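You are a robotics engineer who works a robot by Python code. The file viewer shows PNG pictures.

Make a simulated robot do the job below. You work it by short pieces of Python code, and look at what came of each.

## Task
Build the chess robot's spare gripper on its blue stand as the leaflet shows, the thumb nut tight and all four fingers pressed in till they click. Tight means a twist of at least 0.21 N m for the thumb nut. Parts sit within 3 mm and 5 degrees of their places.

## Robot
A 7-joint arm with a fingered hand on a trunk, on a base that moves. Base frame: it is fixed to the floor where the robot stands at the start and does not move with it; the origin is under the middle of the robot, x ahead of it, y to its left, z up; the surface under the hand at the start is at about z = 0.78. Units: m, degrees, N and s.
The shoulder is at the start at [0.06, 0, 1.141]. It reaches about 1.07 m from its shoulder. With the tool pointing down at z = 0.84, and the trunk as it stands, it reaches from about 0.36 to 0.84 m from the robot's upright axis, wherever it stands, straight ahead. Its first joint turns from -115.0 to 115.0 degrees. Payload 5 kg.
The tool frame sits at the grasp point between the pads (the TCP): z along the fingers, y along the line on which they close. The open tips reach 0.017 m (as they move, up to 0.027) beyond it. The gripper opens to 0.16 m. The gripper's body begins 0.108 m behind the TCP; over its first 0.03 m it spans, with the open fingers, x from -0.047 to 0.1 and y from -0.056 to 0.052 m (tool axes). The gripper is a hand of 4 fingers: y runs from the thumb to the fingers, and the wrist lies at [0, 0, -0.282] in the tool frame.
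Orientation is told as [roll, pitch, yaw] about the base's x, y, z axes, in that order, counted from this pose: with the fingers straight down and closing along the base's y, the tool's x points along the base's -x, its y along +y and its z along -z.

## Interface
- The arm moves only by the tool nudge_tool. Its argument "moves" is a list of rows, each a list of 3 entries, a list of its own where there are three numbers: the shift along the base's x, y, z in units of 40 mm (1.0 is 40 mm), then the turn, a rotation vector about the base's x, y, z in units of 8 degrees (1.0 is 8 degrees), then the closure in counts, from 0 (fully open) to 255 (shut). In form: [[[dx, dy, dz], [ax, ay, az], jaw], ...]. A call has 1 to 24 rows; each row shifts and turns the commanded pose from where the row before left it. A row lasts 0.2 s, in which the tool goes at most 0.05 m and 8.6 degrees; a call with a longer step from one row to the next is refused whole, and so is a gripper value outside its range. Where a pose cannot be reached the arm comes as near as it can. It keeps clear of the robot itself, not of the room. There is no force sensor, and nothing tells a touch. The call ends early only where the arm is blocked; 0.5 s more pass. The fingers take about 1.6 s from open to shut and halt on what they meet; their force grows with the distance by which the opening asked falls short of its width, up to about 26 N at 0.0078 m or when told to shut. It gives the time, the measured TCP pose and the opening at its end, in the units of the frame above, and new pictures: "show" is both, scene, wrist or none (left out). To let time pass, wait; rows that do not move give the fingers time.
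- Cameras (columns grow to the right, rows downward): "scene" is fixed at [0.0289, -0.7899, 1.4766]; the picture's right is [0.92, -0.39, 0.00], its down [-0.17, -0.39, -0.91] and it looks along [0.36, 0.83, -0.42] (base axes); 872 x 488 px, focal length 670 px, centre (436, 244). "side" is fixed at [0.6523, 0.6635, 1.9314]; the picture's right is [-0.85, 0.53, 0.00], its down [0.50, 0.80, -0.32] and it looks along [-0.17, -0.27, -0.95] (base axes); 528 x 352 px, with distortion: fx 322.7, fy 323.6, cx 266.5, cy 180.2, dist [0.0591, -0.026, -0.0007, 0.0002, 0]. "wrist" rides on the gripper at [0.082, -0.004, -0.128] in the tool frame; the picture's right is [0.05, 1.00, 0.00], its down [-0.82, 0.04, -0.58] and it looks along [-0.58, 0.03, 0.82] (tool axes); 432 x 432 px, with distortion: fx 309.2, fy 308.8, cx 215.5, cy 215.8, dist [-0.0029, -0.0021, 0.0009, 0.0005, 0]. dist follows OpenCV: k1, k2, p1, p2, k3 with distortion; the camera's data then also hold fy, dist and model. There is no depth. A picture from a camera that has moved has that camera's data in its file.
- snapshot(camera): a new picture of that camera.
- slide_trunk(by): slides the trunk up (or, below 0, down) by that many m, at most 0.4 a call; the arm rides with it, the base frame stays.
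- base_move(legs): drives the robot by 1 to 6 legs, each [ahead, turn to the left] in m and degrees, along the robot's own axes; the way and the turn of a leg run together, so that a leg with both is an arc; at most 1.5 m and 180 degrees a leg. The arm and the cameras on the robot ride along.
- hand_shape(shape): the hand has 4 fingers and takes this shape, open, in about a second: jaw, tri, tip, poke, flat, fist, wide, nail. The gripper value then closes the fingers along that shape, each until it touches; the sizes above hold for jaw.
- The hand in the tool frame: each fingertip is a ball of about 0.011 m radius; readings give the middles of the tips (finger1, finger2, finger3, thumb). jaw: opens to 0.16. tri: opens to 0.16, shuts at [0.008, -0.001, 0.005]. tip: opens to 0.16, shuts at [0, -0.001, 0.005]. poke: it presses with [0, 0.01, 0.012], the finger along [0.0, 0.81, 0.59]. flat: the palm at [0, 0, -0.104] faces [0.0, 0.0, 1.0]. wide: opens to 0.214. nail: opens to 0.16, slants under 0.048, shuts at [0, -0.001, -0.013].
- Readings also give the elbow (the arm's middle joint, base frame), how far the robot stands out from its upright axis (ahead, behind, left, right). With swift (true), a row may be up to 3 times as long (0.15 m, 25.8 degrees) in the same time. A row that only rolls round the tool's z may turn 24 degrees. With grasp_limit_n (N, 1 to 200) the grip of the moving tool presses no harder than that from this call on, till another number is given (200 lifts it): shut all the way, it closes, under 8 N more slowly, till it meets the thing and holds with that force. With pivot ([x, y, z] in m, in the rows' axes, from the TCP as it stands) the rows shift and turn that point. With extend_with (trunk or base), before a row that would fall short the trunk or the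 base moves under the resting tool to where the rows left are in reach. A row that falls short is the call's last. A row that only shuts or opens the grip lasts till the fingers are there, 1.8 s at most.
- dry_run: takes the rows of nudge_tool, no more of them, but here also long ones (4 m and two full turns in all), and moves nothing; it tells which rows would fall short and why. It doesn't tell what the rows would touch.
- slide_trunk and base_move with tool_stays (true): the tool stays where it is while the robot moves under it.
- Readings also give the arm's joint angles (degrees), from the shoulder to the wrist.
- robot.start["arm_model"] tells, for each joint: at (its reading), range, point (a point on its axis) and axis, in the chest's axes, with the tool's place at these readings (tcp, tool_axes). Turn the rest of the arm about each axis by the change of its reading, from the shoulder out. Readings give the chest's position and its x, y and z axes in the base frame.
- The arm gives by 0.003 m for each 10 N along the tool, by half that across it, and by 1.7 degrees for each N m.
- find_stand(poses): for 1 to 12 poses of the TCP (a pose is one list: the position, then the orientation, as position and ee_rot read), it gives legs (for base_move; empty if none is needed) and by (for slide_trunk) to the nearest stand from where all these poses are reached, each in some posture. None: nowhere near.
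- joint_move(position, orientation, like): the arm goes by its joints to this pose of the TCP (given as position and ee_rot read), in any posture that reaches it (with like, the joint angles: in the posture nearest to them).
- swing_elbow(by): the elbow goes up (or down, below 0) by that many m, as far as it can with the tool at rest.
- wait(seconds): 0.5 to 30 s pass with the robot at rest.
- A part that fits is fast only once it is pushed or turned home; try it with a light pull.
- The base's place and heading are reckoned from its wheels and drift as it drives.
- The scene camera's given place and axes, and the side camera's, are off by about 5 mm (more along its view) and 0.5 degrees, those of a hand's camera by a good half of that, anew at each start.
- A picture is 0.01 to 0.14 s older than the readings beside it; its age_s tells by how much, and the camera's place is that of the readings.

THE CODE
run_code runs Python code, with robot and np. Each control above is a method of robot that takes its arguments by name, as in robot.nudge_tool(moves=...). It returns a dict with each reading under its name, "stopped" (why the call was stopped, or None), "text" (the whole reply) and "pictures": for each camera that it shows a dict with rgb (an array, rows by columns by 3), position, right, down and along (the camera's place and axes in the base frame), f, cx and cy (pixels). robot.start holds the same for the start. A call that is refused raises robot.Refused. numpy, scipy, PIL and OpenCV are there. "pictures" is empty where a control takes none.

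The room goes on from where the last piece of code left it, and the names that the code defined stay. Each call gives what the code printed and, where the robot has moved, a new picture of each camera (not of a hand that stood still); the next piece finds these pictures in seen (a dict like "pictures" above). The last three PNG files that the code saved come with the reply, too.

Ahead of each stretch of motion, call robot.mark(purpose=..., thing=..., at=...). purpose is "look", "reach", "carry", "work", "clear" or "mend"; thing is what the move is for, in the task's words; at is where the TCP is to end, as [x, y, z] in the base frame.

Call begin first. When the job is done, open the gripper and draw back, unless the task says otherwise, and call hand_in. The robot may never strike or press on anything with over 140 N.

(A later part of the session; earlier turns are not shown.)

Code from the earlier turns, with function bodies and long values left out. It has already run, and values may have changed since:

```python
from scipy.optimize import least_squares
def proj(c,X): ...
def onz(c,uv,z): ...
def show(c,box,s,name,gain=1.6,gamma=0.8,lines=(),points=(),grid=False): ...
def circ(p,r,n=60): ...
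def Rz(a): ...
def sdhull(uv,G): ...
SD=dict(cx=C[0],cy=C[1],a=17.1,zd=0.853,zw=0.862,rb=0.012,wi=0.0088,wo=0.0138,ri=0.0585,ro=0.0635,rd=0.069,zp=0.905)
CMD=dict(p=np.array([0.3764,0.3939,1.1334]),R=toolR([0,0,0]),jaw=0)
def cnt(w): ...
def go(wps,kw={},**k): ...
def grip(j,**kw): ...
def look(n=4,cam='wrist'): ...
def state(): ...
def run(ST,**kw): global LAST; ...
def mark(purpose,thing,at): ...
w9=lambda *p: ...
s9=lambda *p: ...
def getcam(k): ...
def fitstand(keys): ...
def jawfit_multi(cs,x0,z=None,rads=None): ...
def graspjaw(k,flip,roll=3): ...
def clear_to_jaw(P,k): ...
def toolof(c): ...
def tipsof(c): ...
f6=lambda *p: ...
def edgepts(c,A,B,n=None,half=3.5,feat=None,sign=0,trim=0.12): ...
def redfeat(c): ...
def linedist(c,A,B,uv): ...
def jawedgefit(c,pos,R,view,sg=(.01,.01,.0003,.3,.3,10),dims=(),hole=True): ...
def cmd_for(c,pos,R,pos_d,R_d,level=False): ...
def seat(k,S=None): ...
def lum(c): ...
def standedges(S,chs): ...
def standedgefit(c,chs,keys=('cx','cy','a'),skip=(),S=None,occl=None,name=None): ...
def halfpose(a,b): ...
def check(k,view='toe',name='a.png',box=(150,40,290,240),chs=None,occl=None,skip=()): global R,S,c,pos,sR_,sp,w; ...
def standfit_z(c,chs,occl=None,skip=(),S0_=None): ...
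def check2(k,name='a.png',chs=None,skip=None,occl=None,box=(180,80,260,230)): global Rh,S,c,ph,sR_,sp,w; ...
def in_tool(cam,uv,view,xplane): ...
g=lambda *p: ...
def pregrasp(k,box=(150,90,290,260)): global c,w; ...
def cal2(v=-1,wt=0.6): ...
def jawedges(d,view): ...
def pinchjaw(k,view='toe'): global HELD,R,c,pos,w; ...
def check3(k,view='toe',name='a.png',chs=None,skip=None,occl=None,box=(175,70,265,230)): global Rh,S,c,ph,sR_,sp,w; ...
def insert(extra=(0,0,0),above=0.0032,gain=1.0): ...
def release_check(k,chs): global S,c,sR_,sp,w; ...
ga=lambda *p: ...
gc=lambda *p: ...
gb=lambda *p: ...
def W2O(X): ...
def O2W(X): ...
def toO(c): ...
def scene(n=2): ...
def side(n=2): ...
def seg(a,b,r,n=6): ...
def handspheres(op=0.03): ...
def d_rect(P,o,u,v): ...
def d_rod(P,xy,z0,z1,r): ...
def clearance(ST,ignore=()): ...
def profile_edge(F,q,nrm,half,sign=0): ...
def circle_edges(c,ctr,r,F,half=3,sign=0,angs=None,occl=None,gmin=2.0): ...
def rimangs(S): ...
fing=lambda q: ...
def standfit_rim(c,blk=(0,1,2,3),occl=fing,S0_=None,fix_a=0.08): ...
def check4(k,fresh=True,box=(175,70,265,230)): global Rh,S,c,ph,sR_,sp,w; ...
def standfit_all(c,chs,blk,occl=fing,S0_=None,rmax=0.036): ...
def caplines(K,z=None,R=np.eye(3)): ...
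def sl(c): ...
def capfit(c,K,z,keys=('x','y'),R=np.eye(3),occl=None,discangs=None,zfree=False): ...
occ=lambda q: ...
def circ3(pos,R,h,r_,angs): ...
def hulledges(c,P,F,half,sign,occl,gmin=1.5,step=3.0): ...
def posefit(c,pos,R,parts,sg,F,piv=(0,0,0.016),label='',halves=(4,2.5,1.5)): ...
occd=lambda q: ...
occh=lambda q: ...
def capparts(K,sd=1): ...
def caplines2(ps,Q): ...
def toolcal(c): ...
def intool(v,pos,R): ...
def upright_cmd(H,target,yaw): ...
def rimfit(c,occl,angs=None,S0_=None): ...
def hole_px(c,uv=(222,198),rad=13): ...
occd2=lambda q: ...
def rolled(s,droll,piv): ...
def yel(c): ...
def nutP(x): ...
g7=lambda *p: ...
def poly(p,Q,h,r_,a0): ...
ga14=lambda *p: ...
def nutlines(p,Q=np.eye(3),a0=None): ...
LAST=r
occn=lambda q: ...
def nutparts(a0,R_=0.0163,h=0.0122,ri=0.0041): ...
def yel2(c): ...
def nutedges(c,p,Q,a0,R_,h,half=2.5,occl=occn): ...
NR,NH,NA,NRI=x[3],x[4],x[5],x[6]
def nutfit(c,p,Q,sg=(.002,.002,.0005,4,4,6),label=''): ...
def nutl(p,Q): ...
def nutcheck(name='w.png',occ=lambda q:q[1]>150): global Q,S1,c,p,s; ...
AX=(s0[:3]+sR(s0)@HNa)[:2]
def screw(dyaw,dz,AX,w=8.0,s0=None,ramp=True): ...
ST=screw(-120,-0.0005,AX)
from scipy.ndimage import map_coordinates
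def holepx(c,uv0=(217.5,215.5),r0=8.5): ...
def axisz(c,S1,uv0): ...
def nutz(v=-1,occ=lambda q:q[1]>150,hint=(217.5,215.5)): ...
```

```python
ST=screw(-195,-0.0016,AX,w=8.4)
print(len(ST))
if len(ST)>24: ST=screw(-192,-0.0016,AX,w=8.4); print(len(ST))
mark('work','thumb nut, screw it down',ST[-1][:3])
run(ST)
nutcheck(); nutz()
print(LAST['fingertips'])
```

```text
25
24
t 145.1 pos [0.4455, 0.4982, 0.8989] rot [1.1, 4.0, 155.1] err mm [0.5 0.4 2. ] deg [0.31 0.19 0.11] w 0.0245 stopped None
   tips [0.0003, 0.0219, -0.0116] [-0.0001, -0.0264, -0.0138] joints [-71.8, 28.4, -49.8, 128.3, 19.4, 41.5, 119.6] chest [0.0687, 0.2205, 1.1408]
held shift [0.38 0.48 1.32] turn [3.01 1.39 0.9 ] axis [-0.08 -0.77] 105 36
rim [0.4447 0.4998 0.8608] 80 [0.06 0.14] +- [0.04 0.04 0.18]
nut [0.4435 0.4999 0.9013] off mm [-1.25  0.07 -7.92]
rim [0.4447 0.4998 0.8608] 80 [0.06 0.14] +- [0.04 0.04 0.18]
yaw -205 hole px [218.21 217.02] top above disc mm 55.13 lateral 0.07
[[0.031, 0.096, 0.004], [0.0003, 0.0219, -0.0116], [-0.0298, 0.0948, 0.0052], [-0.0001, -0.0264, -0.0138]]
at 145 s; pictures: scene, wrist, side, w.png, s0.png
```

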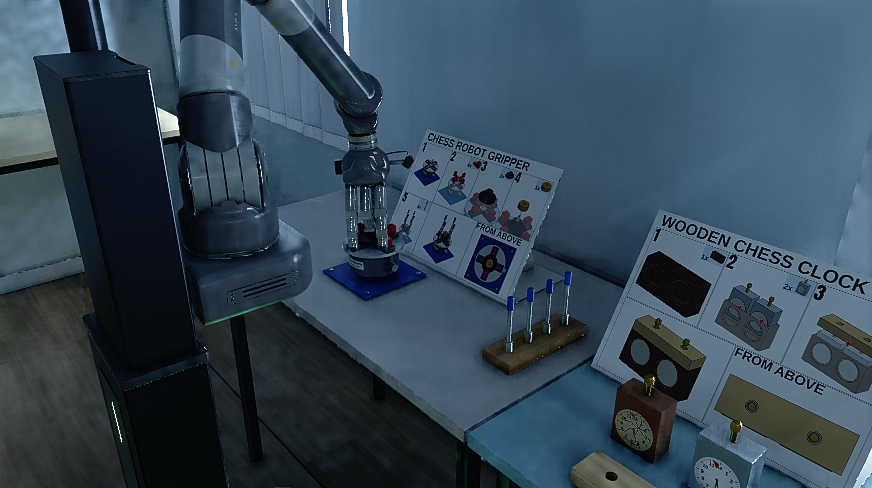

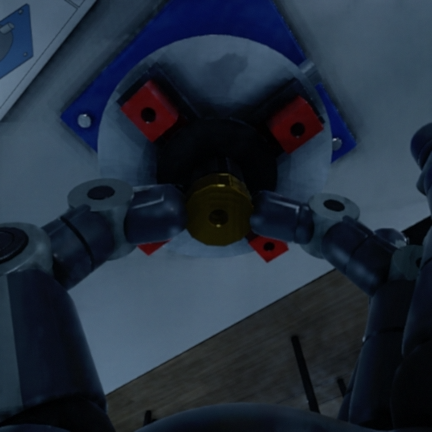

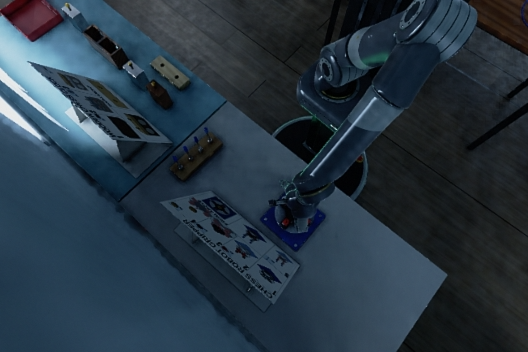

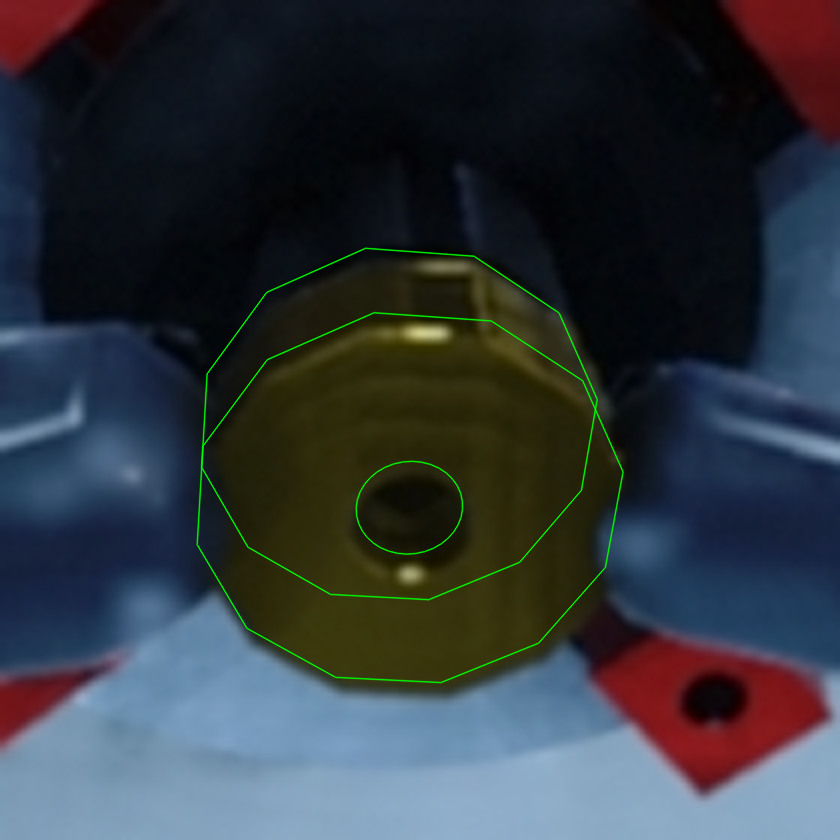

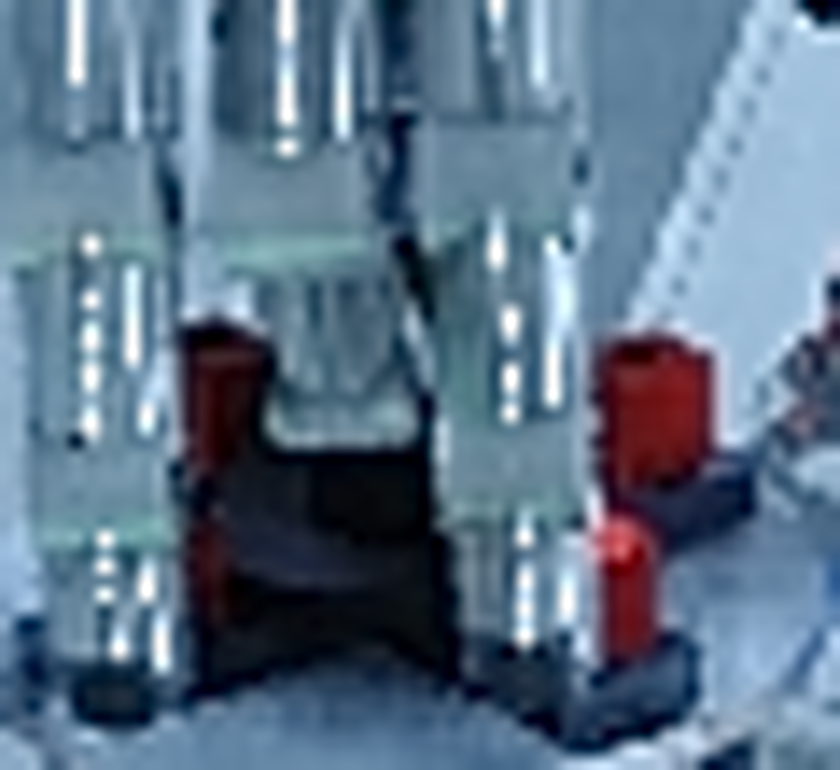

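```python
am=robot.start['arm_model']
print(am if not isinstance(am,dict) else {k:(v if k!='joints' else [(j['at'],j['range']) for j in v]) for k,v in am.items()})
c=cal2(); S1=rimfit(c,lambda q:q[1]>150)
cc=np.array([S1['cx'],S1['cy'],S1['zd']])
show(c,(160,130,280,260),7,'w.png',gain=4,gamma=0.6,lines=[circ(cc+[0,0,0.034],0.014),circ(cc+[0,0,0.014],0.014),circ(cc+[0,0,0.014],0.033),circ(cc+[0,0,0.0485],0.003)])
show(c,(160,130,280,260),7,'w2.png',gain=4,gamma=0.6)
print(LAST['text'])
```

```text
{'at': [-27.96, 13.74, 27.36, 97.26, -30.78, 83.72, -57.27], 'range': [[-112.0, 112.0], [-18.0, 155.0], [-147.0, 147.0], [2.0, 147.0], [-164.0, 164.0], [-164.0, 164.0], [-172.0, 172.0]], 'point': [[0.06, -0.0002, -0.0999], [0.06, -0.0002, 0.0001], [0.0843, 0.0127, 0.1128], [0.1627, 0.0749, 0.3676], [0.2385, 0.1826, 0.3629], [0.3764, 0.3938, 0.2741], [0.3764, 0.3938, 0.2041]], 'axis': [[0.0, 0.0002, -1.0], [-0.4689, 0.8833, 0.0001], [0.2097, 0.1112, 0.9714], [-0.8107, 0.5751, 0.1092], [0.5156, 0.7899, -0.3319], [-0.468, 0.7287, -0.5], [0.0001, 0.0003, -1.0]], 'slides': [False, False, False, False, False, False, False], 'tcp': [0.3764, 0.3939, -0.0076], 'tool_axes': [[-1.0, 0.0001, -0.0001], [0.0001, 1.0, 0.0003], [0.0001, 0.0003, -1.0]]}
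rim [0.4447 0.4998 0.8608] 80 [0.06 0.14] +- [0.04 0.04 0.18]
clock: 145.1
position: [0.4455, 0.4982, 0.8989]
ee_rot: [1.1, 4.0, 155.1]
width: 0.0245
shape: nail
fingertips: [[0.031, 0.096, 0.004], [0.0003, 0.0219, -0.0116], [-0.0298, 0.0948, 0.0052], [-0.0001, -0.0264, -0.0138]]
joint angles: [-71.8, 28.4, -49.8, 128.3, 19.4, 41.5, 119.6]
elbow: [0.1703, 0.4412, 1.4696]
joints allow a turn about the tool's z of: [120.0, -360.0]
trunk travel left (down, up): [-0.75, 0.24]
robot x, y, heading: [0.0726, 0.2182, 14.7]
stands out: [0.519, 0.302, 0.345, 0.345]
chest position: [0.0687, 0.2205, 1.1408]
chest axes: [[0.9679, 0.2514, 0.0001], [-0.2514, 0.9679, -0.0002], [-0.0002, 0.0002, 1.0]]
at 145 s; pictures: w.png, w2.png
```

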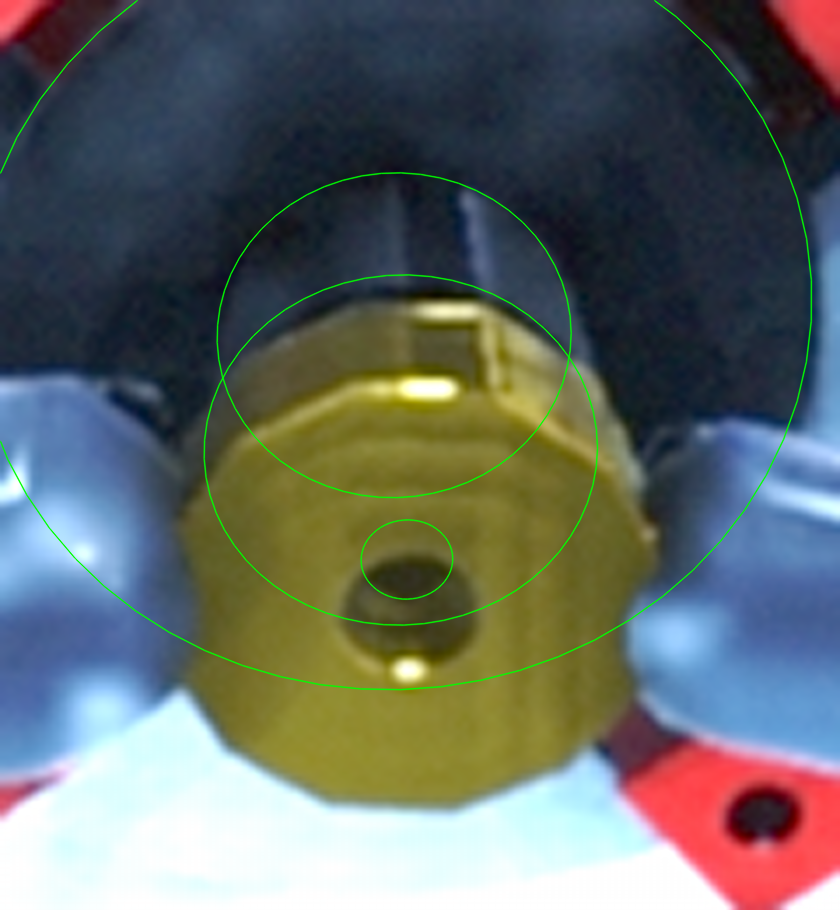

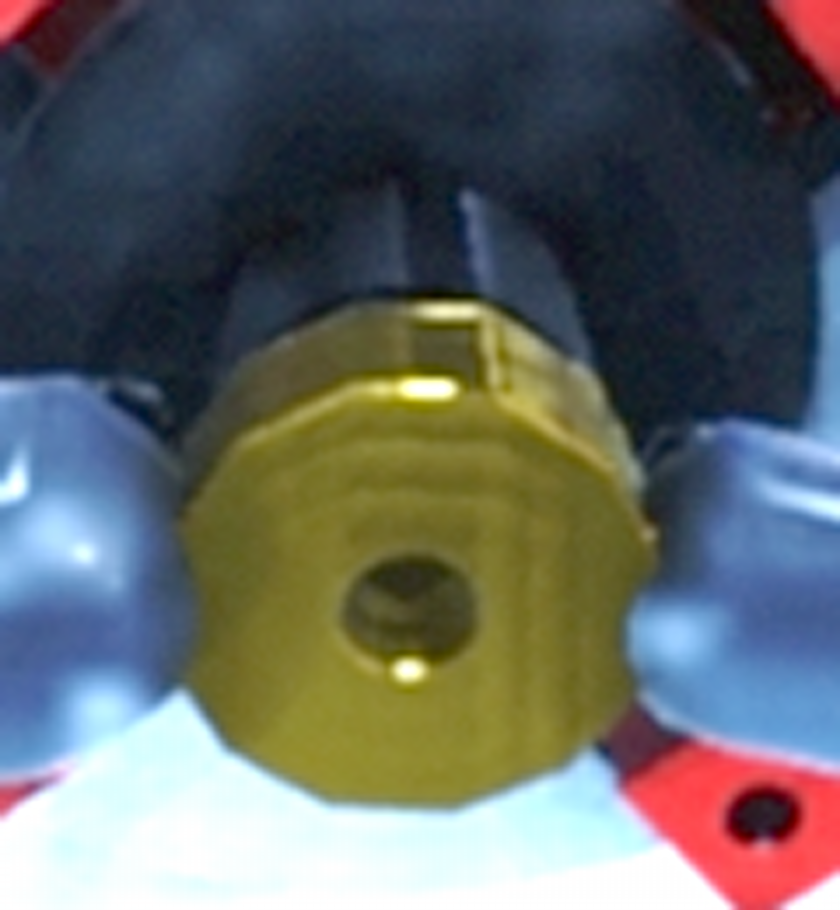

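```python
AX=np.array([0.4446,0.4998])
def spin(dyaw,wmax=22,jaw=None,s0=None):
    """rows that only roll about the (upright) tool axis, eased at both ends"""
    s0=state() if s0 is None else s0
    n=int(np.ceil(abs(dyaw)/wmax+1.0)); wt=np.ones(n)
    if n>2: wt[0]=wt[-1]=0.5
    f=np.cumsum(wt)/wt.sum(); ST=np.tile(s0,(n,1)); ST[:,3]=s0[3]+dyaw*f
    if jaw is not None: ST[:,5]=jaw
    return ST
mark('clear','thumb nut, let go to regrip',[AX[0],AX[1],0.935])
grip(cnt(0.04))
go([dict(dp=[0,0,0.012],blend=0.01),dict(p=[AX[0],AX[1],0.935],yaw=-190,tilt=0,roll=0)],v=0.02)
LAST=robot.hand_shape(shape='tip'); CMD['jaw']=0
ST=spin(265,jaw=cnt(0.046))
print(ST[:,3].round(1))
mark('reach','thumb nut',[AX[0],AX[1],0.9145])
run(ST)
print(LAST['text'])
look(6); nutz(hint=(218,185))
```

```text
t 146.6 pos [0.4453, 0.4975, 0.898] rot [1.2, 4.2, 155.1] err mm [ 0.3 -0.3  1.1] deg [0.13 0.05 0.11] w 0.0396 stopped None
   tips [0.0001, 0.0313, -0.0123] [0.0001, -0.0331, -0.0141] joints [-71.6, 28.5, -49.6, 128.2, 19.6, 41.3, 119.4] chest [0.0689, 0.2205, 1.1408]
4 rows
t 147.8 pos [0.4459, 0.4997, 0.9357] rot [0.2, 0.0, 169.9] err mm [ 1.3 -0.1  0.7] deg [-0.2   0.03 -0.1 ] w 0.0395 stopped None
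   tips [0.0001, 0.0313, -0.0123] [0.0001, -0.0331, -0.0141] joints [-67.9, 21.8, -48.0, 126.5, 12.0, 48.0, 105.2] chest [0.0689, 0.2201, 1.1408]
[-179.8 -159.4 -139.  -118.7  -98.3  -77.9  -57.5  -37.1  -16.7    3.7   24.    44.4   64.8   75. ]
t 152.0 pos [0.446, 0.5002, 0.9355] rot [0.2, 0.0, 74.8] err mm [1.4 0.4 0.5] deg [ 0.05  0.19 -0.2 ] w 0.0461 stopped None
   tips [0.0, 0.0328, 0.0071] [0.0006, -0.0364, 0.0042] joints [-18.1, 15.6, 7.5, 126.5, -14.6, 44.3, -134.1] chest [0.069, 0.2204, 1.141]
clock: 152.0
position: [0.446, 0.5002, 0.9355]
ee_rot: [0.2, 0.0, 74.8]
width: 0.0461
shape: tip
fingertips: [[0.0301, 0.1253, -0.0148], [0.0, 0.0328, 0.0071], [-0.0299, 0.123, -0.0128], [0.0006, -0.0364, 0.0042]]
joint angles: [-18.1, 15.6, 7.5, 126.5, -14.6, 44.3, -134.1]
elbow: [0.2442, 0.3181, 1.503]
joints allow a turn about the tool's z of: [360.0, -70.0]
trunk travel left (down, up): [-0.75, 0.24]
robot x, y, heading: [0.0726, 0.2182, 14.7]
stands out: [0.518, 0.302, 0.345, 0.345]
chest position: [0.069, 0.2204, 1.141]
chest axes: [[0.9679, 0.2514, -0.0001], [-0.2514, 0.9679, -0.0001], [0.0001, 0.0001, 1.0]]
rim [0.4446 0.4997 0.86  ] 97 [0.14 0.26] +- [0.03 0.04 0.14]
yaw 75 hole px [220.68 176.85] top above disc mm 55.71 lateral 0.05
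at 152 s; pictures: scene, wrist, side
```

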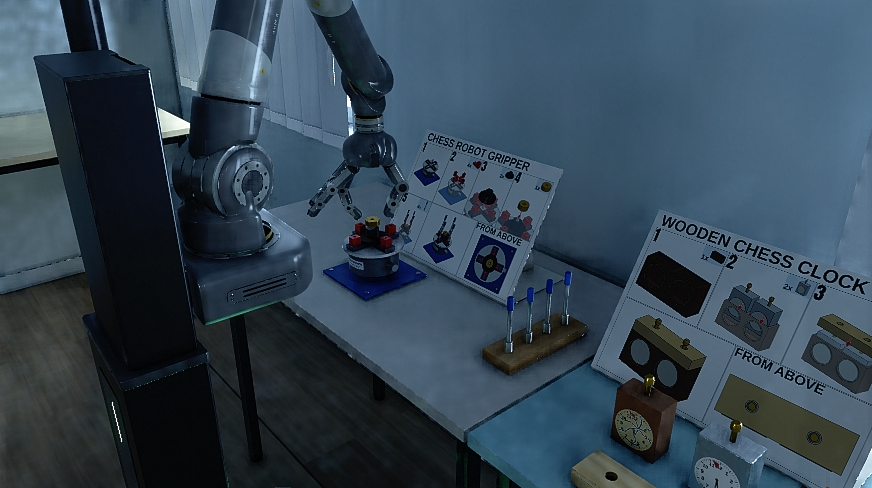

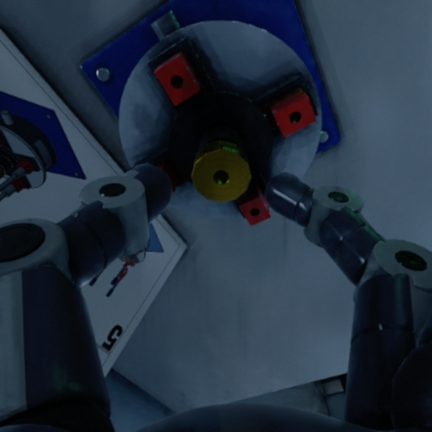

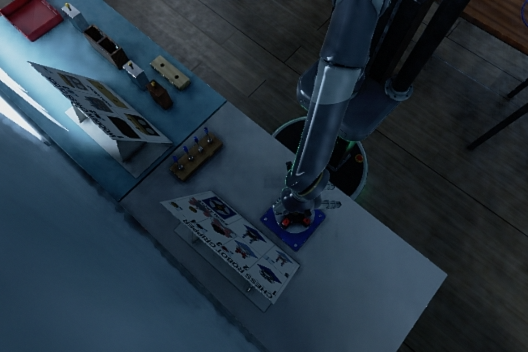

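```python
s=scene(24); c=cal2(); S1=rimfit(c,lambda q:q[1]>150)
cc=np.array([S1['cx'],S1['cy'],S1['zd']])
show(s,(355,205,395,245),20,'s0.png',gain=2.0,gamma=0.7)
def nutang(c,S1,h):
    """turn of the 12-gon about the post (deg, mod 30) from its top face and outline"""
    F=yel2(c); best=[]
    o=np.array([S1['cx'],S1['cy'],S1['zd']+h-NH])
    U=hulledges(c,np.vstack([circ(o,NR*0.983),circ(o+[0,0,NH],NR*0.983)]),F,2.5,-1,None,gmin=1.0,step=1.0)
    for a in np.arange(0,30,0.5):
        Q=Rz(a); P=np.vstack([poly(o,Q,0,NR,0),poly(o,Q,NH,NR,0)])
        d=sdhull(proj(c,P),U); d=d-np.median(d); best.append(np.log1p((d/0.25)**2).mean())
    best=np.array(best); a=np.argmin(best)*0.5
    return a,best.min(),best.max(),o
a,b0,b1,o=nutang(c,S1,0.0555); print(a,b0,b1)
show(c,(175,125,265,215),9,'w.png',gain=3,gamma=0.7,lines=[poly(o,Rz(a),0,NR,0),poly(o,Rz(a),NH,NR,0)])
```

```text
rim [0.4446 0.4997 0.86  ] 97 [0.14 0.26] +- [0.03 0.04 0.14]
18.5 1.355586290921113 1.9762317989307954
at 152 s; pictures: s0.png, w.png
```

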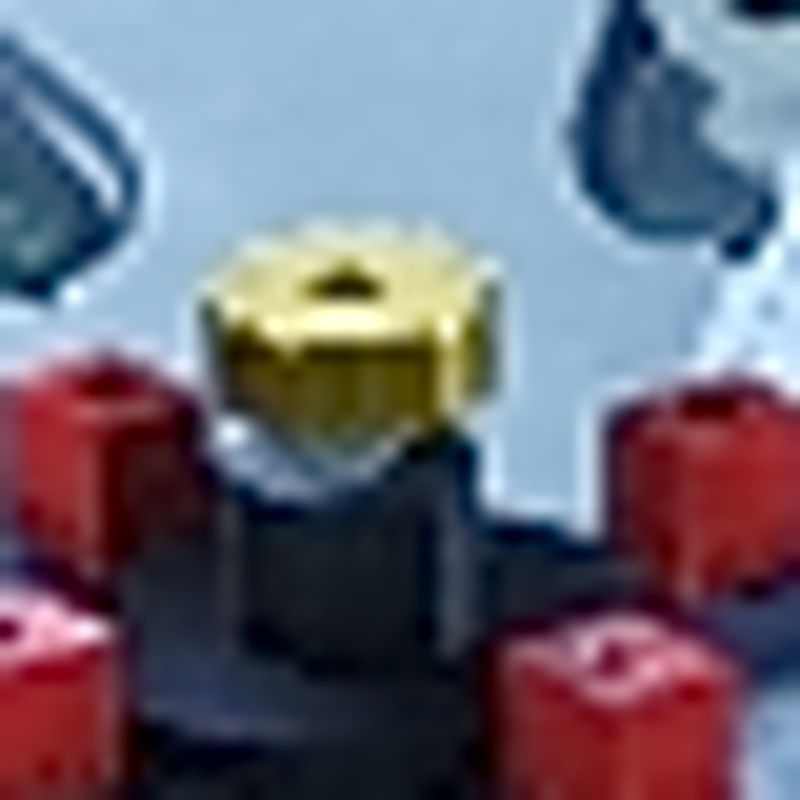

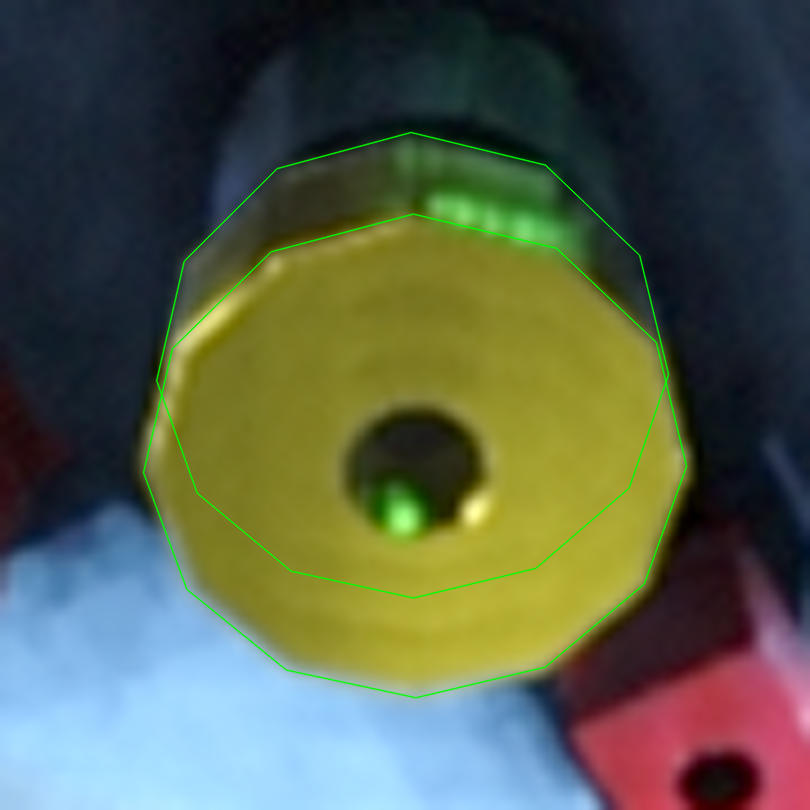

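```python
mark('reach','thumb nut',[AX[0],AX[1],0.9143])
go([dict(p=[AX[0]-0.0002,AX[1],0.9143],yaw=93.5,jaw=cnt(0.042))],v=0.01,acc=0.005,vend=0.003)
grip(255,grasp_limit_n=10)
look(4); h0,_=nutz(hint=(219,198))
ST=spin(-300)
STd=ST.copy(); STd[:,2]+=-0.0013*(ST[:,3]-93.5)/-300
mark('work','thumb nut, screw it down',STd[-1][:3])
try:
    run(STd)
except robot.Refused as e:
    print('refused',e); run(ST)
look(6); h1,S1=nutz(hint=(219,198))
c=cal2(); a,b0,b1,o=nutang(c,S1,h1); print('angle',a,b0,b1)
show(c,(150,120,290,260),6,'w.png',gain=3,gamma=0.7,lines=[poly(o,Rz(a),0,NR,0),poly(o,Rz(a),NH,NR,0)])
```

```text
4 rows
t 153.2 pos [0.445, 0.5003, 0.9152] rot [0.2, 0.1, 93.2] err mm [0.6 0.5 0.9] deg [-0.11  0.19 -0.3 ] w 0.0432 stopped None
   tips [0.0, 0.0323, 0.0061] [-0.0001, -0.0342, 0.0044] joints [-15.2, 18.3, 11.0, 127.1, -16.5, 41.1, -148.8] chest [0.0689, 0.2204, 1.141]
t 154.7 pos [0.4451, 0.5003, 0.915] rot [0.2, 0.1, 93.0] err mm [0.7 0.5 0.7] deg [-0.11  0.19 -0.5 ] w 0.0284 stopped None
   tips [-0.0001, 0.024, 0.0058] [0.0001, -0.0259, 0.0036] joints [-15.2, 18.3, 10.9, 127.1, -16.4, 41.0, -148.7] chest [0.069, 0.2204, 1.141]
rim [0.4453 0.5002 0.8607] 90 [0.16 0.27] +- [0.04 0.04 0.18]
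yaw 94 hole px [219.39 198.14] top above disc mm 56.01 lateral 0.15
t 158.2 pos [0.4457, 0.5001, 0.9145] rot [0.0, 0.0, 152.9] err mm [1.3 0.3 1.5] deg [ 0.   0.  -0.6] w 0.0278 stopped None
   tips [-0.0001, 0.024, 0.0058] [0.0001, -0.0259, 0.0036] joints [-76.5, 31.3, -59.3, 127.3, 27.5, 50.5, 107.6] chest [0.0687, 0.2209, 1.142]
rim [0.4444 0.5    0.8608] 89 [0.11 0.2 ] +- [0.04 0.03 0.14]
yaw -206 hole px [220.36 197.84] top above disc mm 54.31 lateral 0.18
angle 20.5 1.4311581623563783 1.8640405190474052
at 158 s; pictures: scene, wrist, side, w.png
```

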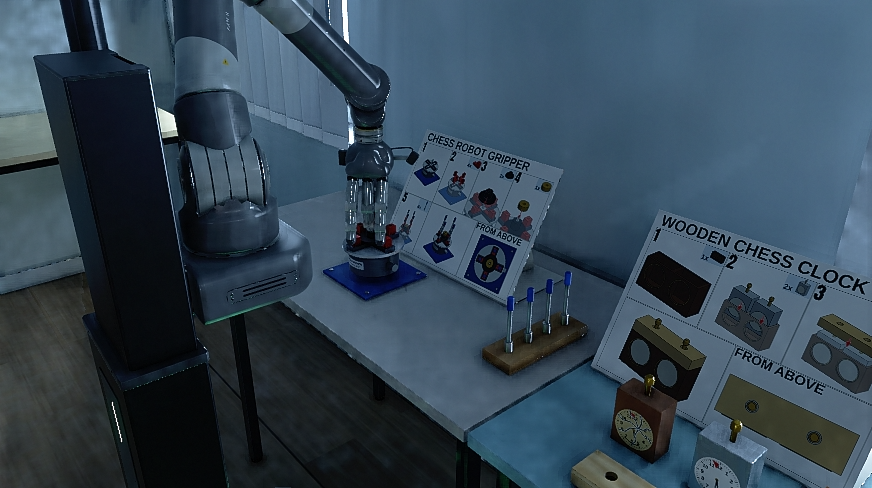

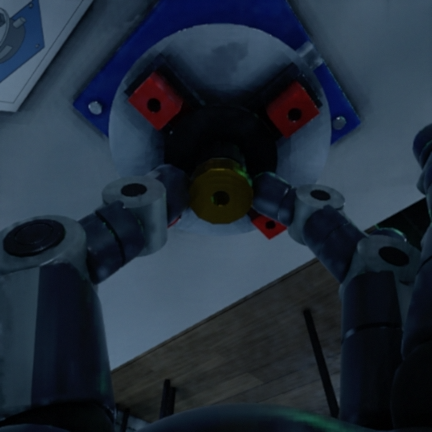

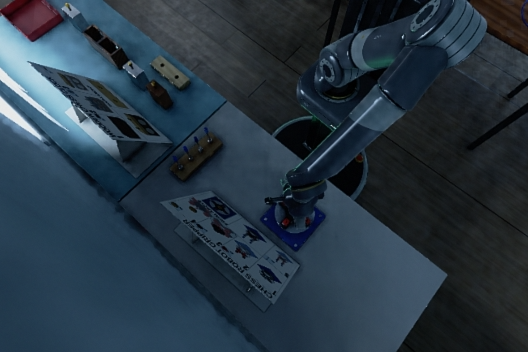

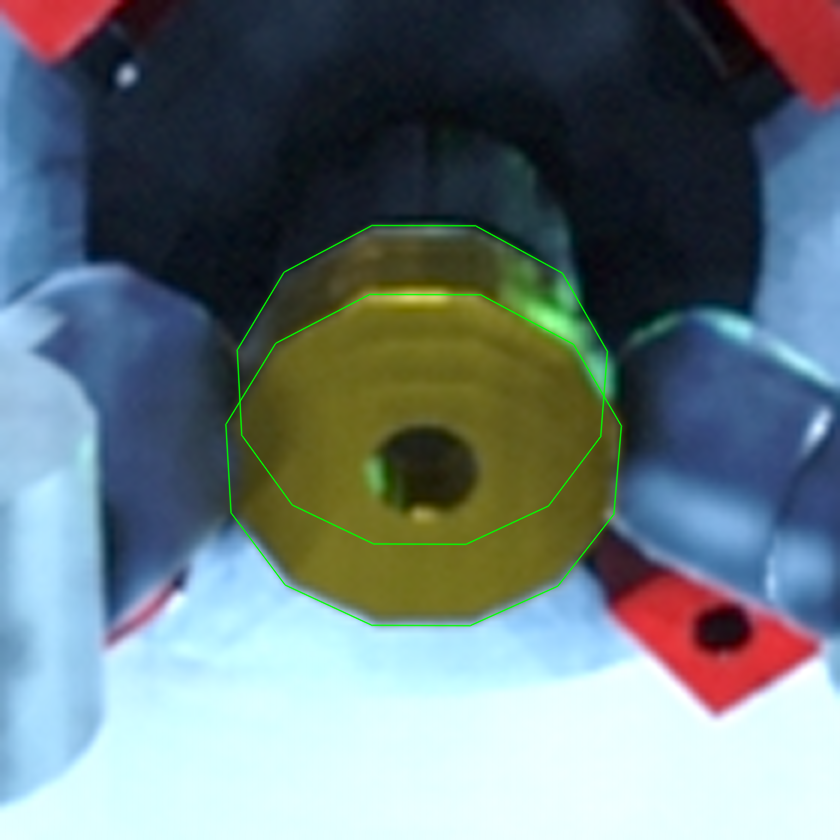

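```python
JO,JC=cnt(0.041),cnt(0.021)
HZ=[]
def meas(show_=False):
    global c,S1
    look(5); h,S1=nutz(hint=(219.5,198)); c=cal2(); a,b0,b1,o=nutang(c,S1,h)
    rel=(a-c['cmd']['yaw'])%30
    print('   vertex angle',a,'relative to hand',rel); HZ.append((c['cmd']['yaw'],h,a))
    if show_: show(c,(150,120,290,260),6,'w.png',gain=3,gamma=0.7,lines=[poly(o,Rz(a),0,NR,0),poly(o,Rz(a),NH,NR,0)])
    return h,a
def back(yaw):
    s=state(); s[5]=JO
    mark('reach','thumb nut, regrip for the next stroke',s[:3])
    return run(np.vstack([s,spin(yaw-s[3],s0=s)]))
def fwd(yaw,pitch=0.00125,lim=10,wmax=22):
    s=state(); s[5]=JC
    ST=spin(yaw-s[3],s0=s,wmax=wmax); ST[:,2]+=pitch*(ST[:,3]-s[3])/360
    mark('work','thumb nut, screw it down',ST[-1][:3])
    return run(np.vstack([s,ST]),grasp_limit_n=lim)
back(93.5); meas()
fwd(-221.5); meas()
back(108.5); meas()
fwd(-221.5); meas(True)
s=scene(12); show(s,(345,200,405,255),14,'s0.png')
```

```text
t 162.7 pos [0.4452, 0.4997, 0.9136] rot [0.0, -0.2, 93.4] err mm [ 0.8 -0.1  0.6] deg [ 0.2   0.01 -0.1 ] w 0.0406 stopped None
   tips [0.0005, 0.0309, 0.0061] [0.0003, -0.0329, 0.0043] joints [-14.5, 18.5, 11.5, 127.3, -16.4, 40.3, -148.9] chest [0.0688, 0.2209, 1.1415]
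rim [0.4446 0.5006 0.8604] 88 [0.14 0.29] +- [0.04 0.04 0.18]
yaw 94 hole px [220.3  199.31] top above disc mm 55.28 lateral 0.1
   vertex angle 24.5 relative to hand 21.0
t 167.1 pos [0.4454, 0.5014, 0.9121] rot [0.2, 0.0, 137.9] err mm [1.  1.6 0.2] deg [-0.15  0.13 -0.6 ] w 0.0276 stopped None
   tips [0.0002, 0.0234, 0.0064] [0.0003, -0.0253, 0.0036] joints [-79.3, 34.3, -63.1, 127.2, 30.9, 53.0, 118.4] chest [0.0694, 0.2216, 1.1413]
rim [0.4444 0.4998 0.8609] 88 [0.13 0.27] +- [0.04 0.04 0.17]
yaw -222 hole px [220.68 199.89] top above disc mm 53.57 lateral 0.07
   vertex angle 9.5 relative to hand 21.0
t 171.7 pos [0.4463, 0.5011, 0.9123] rot [-0.2, 0.1, 108.5] err mm [1.9 1.3 0.4] deg [-0.03 -0.22  0.  ] w 0.0422 stopped None
   tips [0.0002, 0.0302, 0.006] [-0.0003, -0.033, 0.0044] joints [-12.1, 18.7, 14.4, 127.4, -18.7, 40.2, -161.7] chest [0.0693, 0.2213, 1.1418]
rim [0.4445 0.5003 0.8594] 88 [0.19 0.33] +- [0.04 0.04 0.23]
yaw 108 hole px [220.56 199.29] top above disc mm 54.41 lateral 0.02
   vertex angle 9.0 relative to hand 20.5
t 176.3 pos [0.4448, 0.4984, 0.9113] rot [0.2, -0.2, 138.0] err mm [ 0.4 -1.4  0.5] deg [-0.02  0.28 -0.5 ] w 0.0265 stopped None
   tips [-0.0001, 0.0228, 0.0062] [0.0001, -0.025, 0.0042] joints [-78.7, 34.1, -62.5, 127.2, 30.8, 52.7, 118.6] chest [0.0693, 0.2212, 1.1417]
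rim [0.444  0.5003 0.861 ] 88 [0.16 0.29] +- [0.04 0.04 0.16]
yaw -222 hole px [219.81 199.85] top above disc mm 52.4 lateral 0.0
   vertex angle 20.0 relative to hand 1.5
at 176 s; pictures: scene, wrist, side, w.png, s0.png
```

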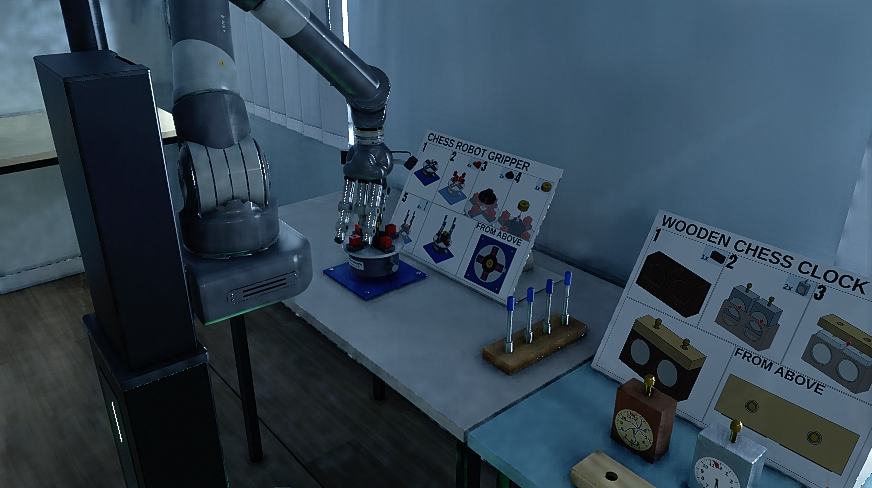

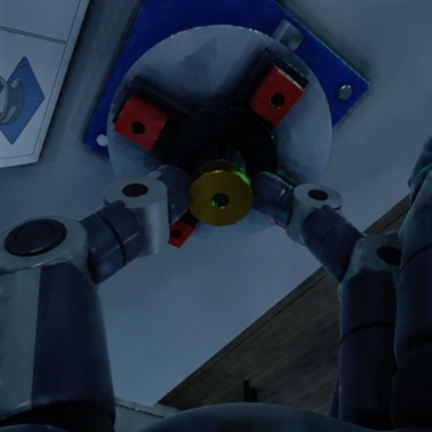

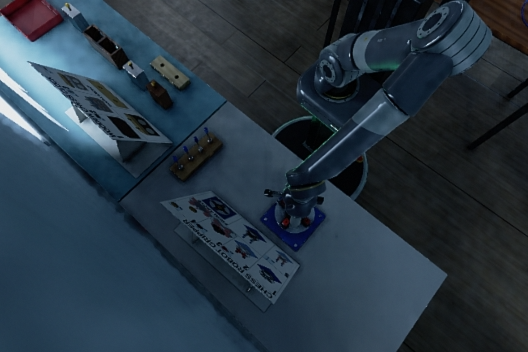

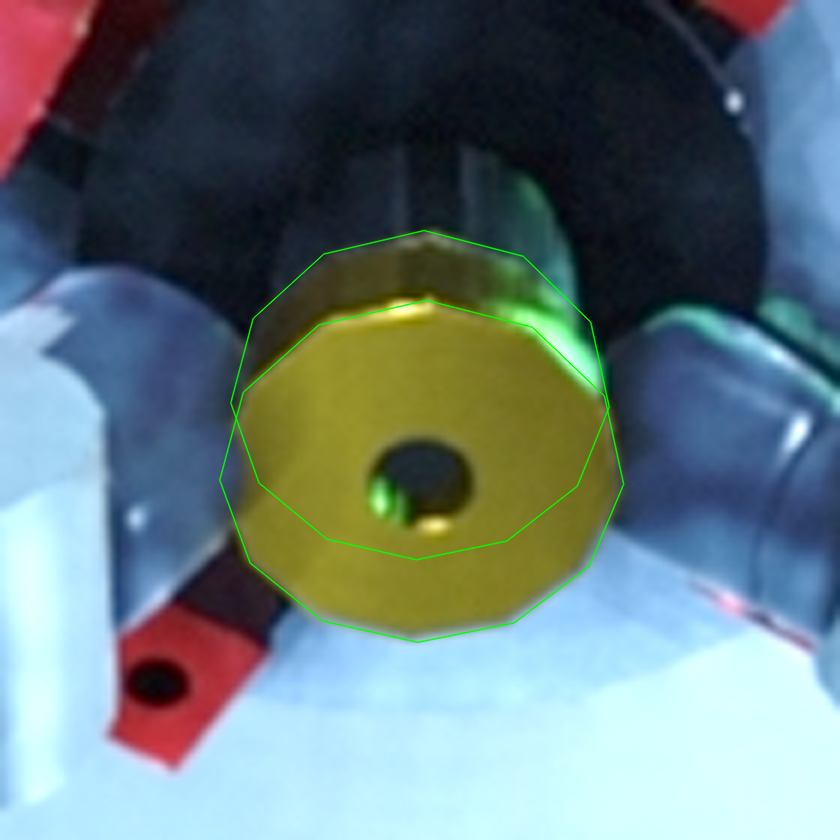

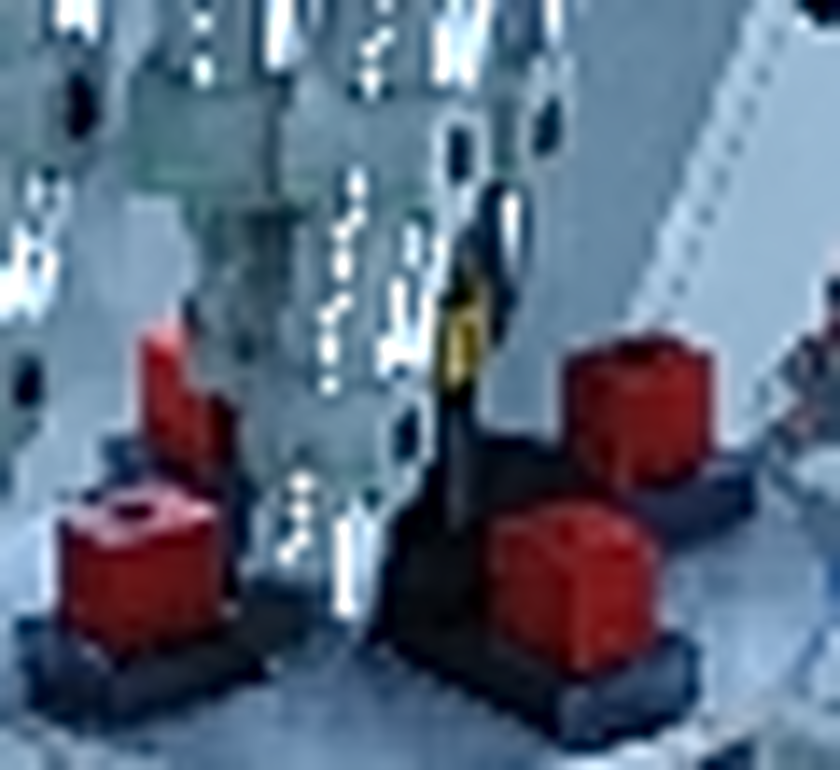

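```python
back(108.5); h,a=meas(True)
s=scene(24); cc=np.array([S1['cx'],S1['cy'],SD['zd']])
show(s,(355,205,395,245),20,'s0.png',gain=2.0,gamma=0.7)
show(s,(355,205,395,245),20,'s1.png',gain=2.0,gamma=0.7,lines=[circ(cc+[0,0,0.034],0.014),(circ(cc+[0,0,0.0524],0.016),(255,0,0)),(circ(cc+[0,0,0.0524-0.012],0.016),(255,0,0)),circ(cc+[0,0,0.014],0.014)])
```

```text
t 180.9 pos [0.4446, 0.4987, 0.9115] rot [0.0, -0.2, 108.4] err mm [ 0.2 -1.1  0.7] deg [ 0.19  0.06 -0.1 ] w 0.0404 stopped None
   tips [0.0002, 0.0311, 0.0065] [0.0, -0.0337, 0.004] joints [-11.0, 18.9, 15.4, 127.4, -18.8, 40.1, -161.7] chest [0.0693, 0.2215, 1.1415]
rim [0.4449 0.5005 0.8604] 86 [0.19 0.28] +- [0.04 0.04 0.2 ]
yaw 108 hole px [219.44 199.05] top above disc mm 53.2 lateral -0.02
   vertex angle 20.0 relative to hand 1.5
at 181 s; pictures: scene, wrist, side, w.png, s0.png, s1.png
```

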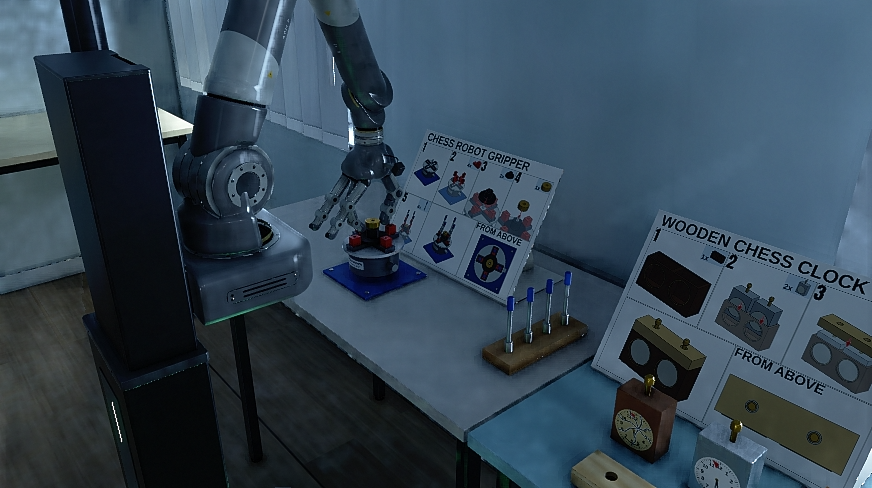

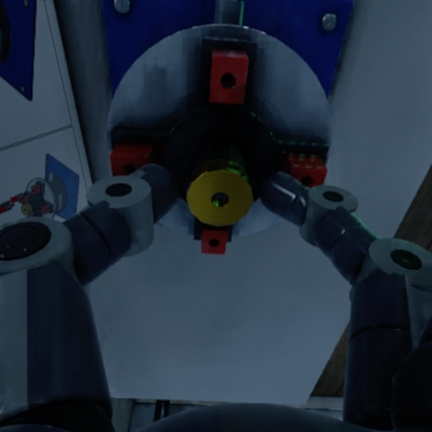

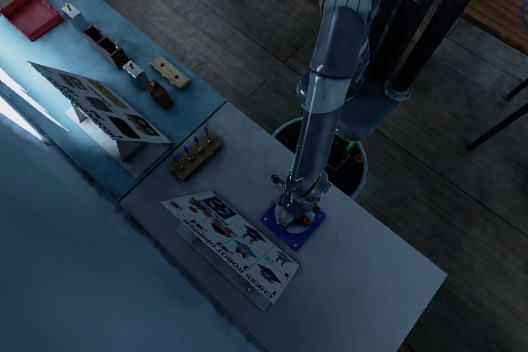

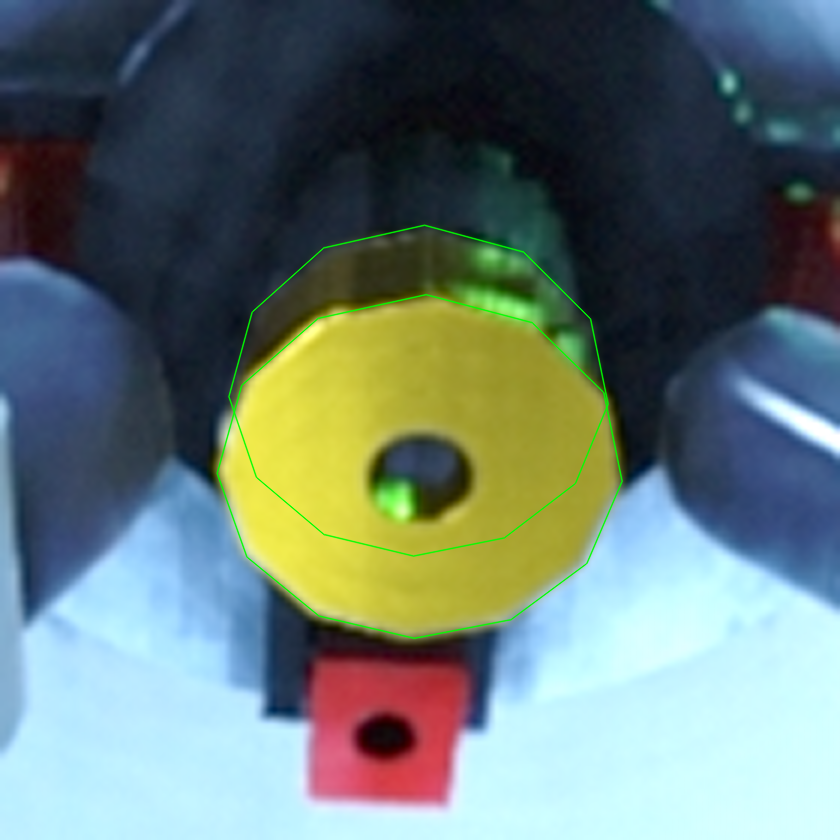

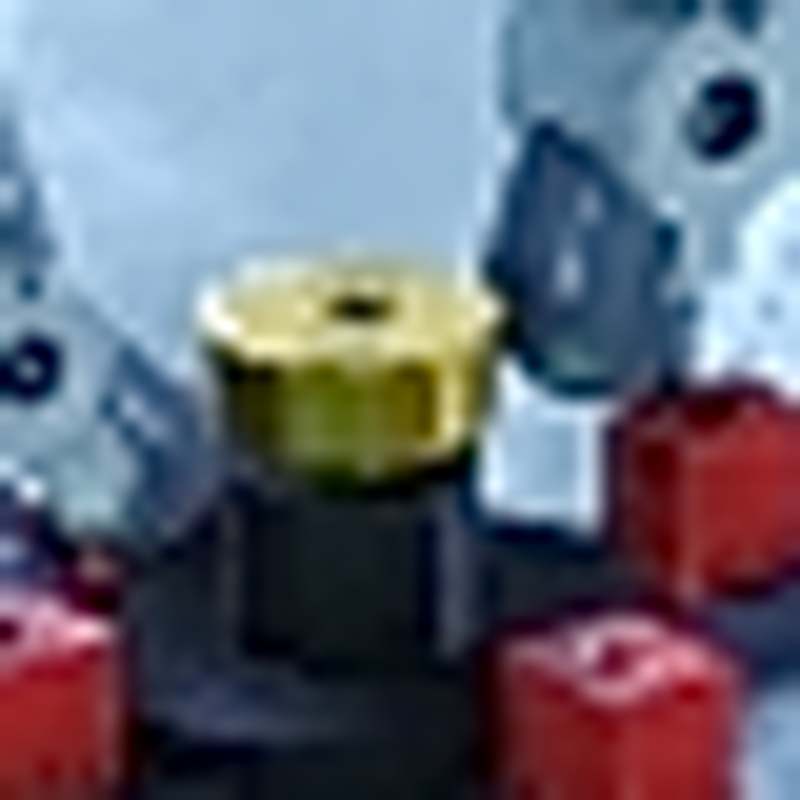

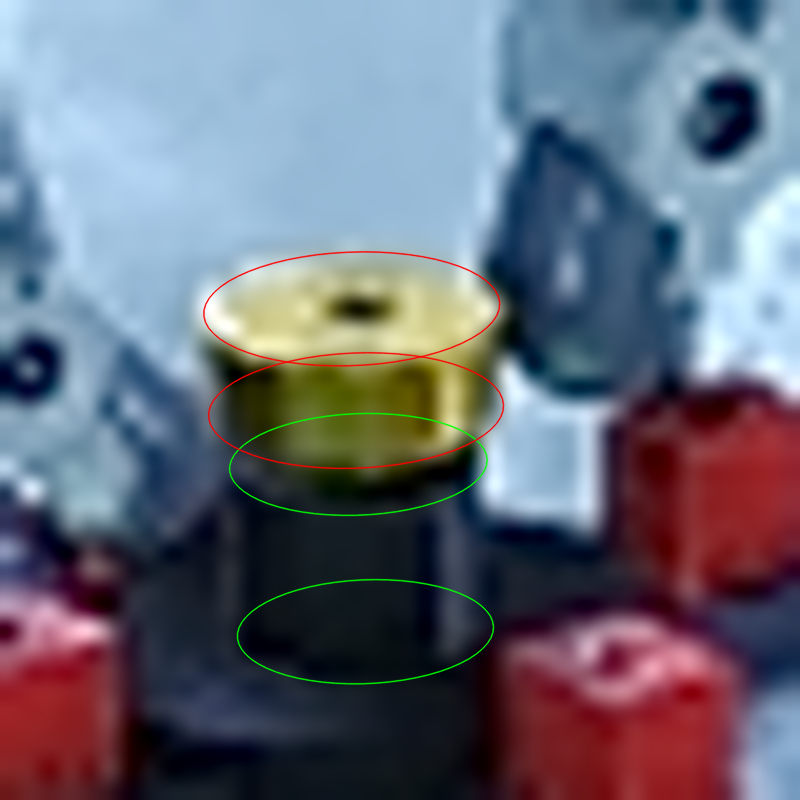

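```python
fwd(-221.5); h,a=meas()
yb=95+((a-20+15)%30-15); yb=yb if yb<=110 else yb-30
yb=yb+30 if yb+30<=112 else yb
print('next start',yb)
back(yb); meas()
fwd(-221.5); h,a=meas(True)
s=scene(12); show(s,(345,200,405,255),14,'s0.png')
```

```text
t 185.3 pos [0.4456, 0.4995, 0.9098] rot [0.1, -0.2, 138.1] err mm [ 1.2 -0.3  0.2] deg [ 0.06  0.22 -0.4 ] w 0.0264 stopped None
   tips [0.0001, 0.0234, 0.0064] [0.0005, -0.0255, 0.0044] joints [-78.5, 34.0, -62.1, 127.3, 30.9, 52.4, 118.5] chest [0.0692, 0.2215, 1.1416]
rim [0.4445 0.5    0.861 ] 86 [0.15 0.28] +- [0.04 0.04 0.17]
yaw -222 hole px [220.17 198.81] top above disc mm 51.43 lateral 0.22
   vertex angle 4.0 relative to hand 15.5
next start 109.0
t 190.2 pos [0.4456, 0.4995, 0.9096] rot [0.1, 0.1, 109.2] err mm [ 1.2 -0.3 -0. ] deg [-0.13  0.06  0.2 ] w 0.0413 stopped None
   tips [0.0, 0.0312, 0.0055] [0.0, -0.0334, 0.0043] joints [-10.6, 19.3, 16.1, 127.3, -19.6, 40.2, -161.6] chest [0.0683, 0.2206, 1.1414]
rim [0.4448 0.5004 0.8604] 89 [0.13 0.27] +- [0.04 0.04 0.16]
yaw 109 hole px [219.22 199.48] top above disc mm 52.26 lateral 0.13
   vertex angle 3.0 relative to hand 14.0
t 194.8 pos [0.4438, 0.4997, 0.9083] rot [-0.2, -0.1, 138.5] err mm [-0.6 -0.1 -0.2] deg [ 0.22 -0.06 -0.  ] w 0.0274 stopped None
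   tips [-0.0001, 0.0227, 0.0059] [-0.0003, -0.0254, 0.003] joints [-78.2, 33.8, -61.5, 127.5, 31.1, 51.6, 118.5] chest [0.0684, 0.2203, 1.1415]
rim [0.4449 0.5    0.8613] 87 [0.15 0.27] +- [0.04 0.04 0.16]
yaw -222 hole px [220.3  200.37] top above disc mm 51.48 lateral 0.12
   vertex angle 2.5 relative to hand 14.0
at 195 s; pictures: scene, wrist, side, w.png, s0.png
```

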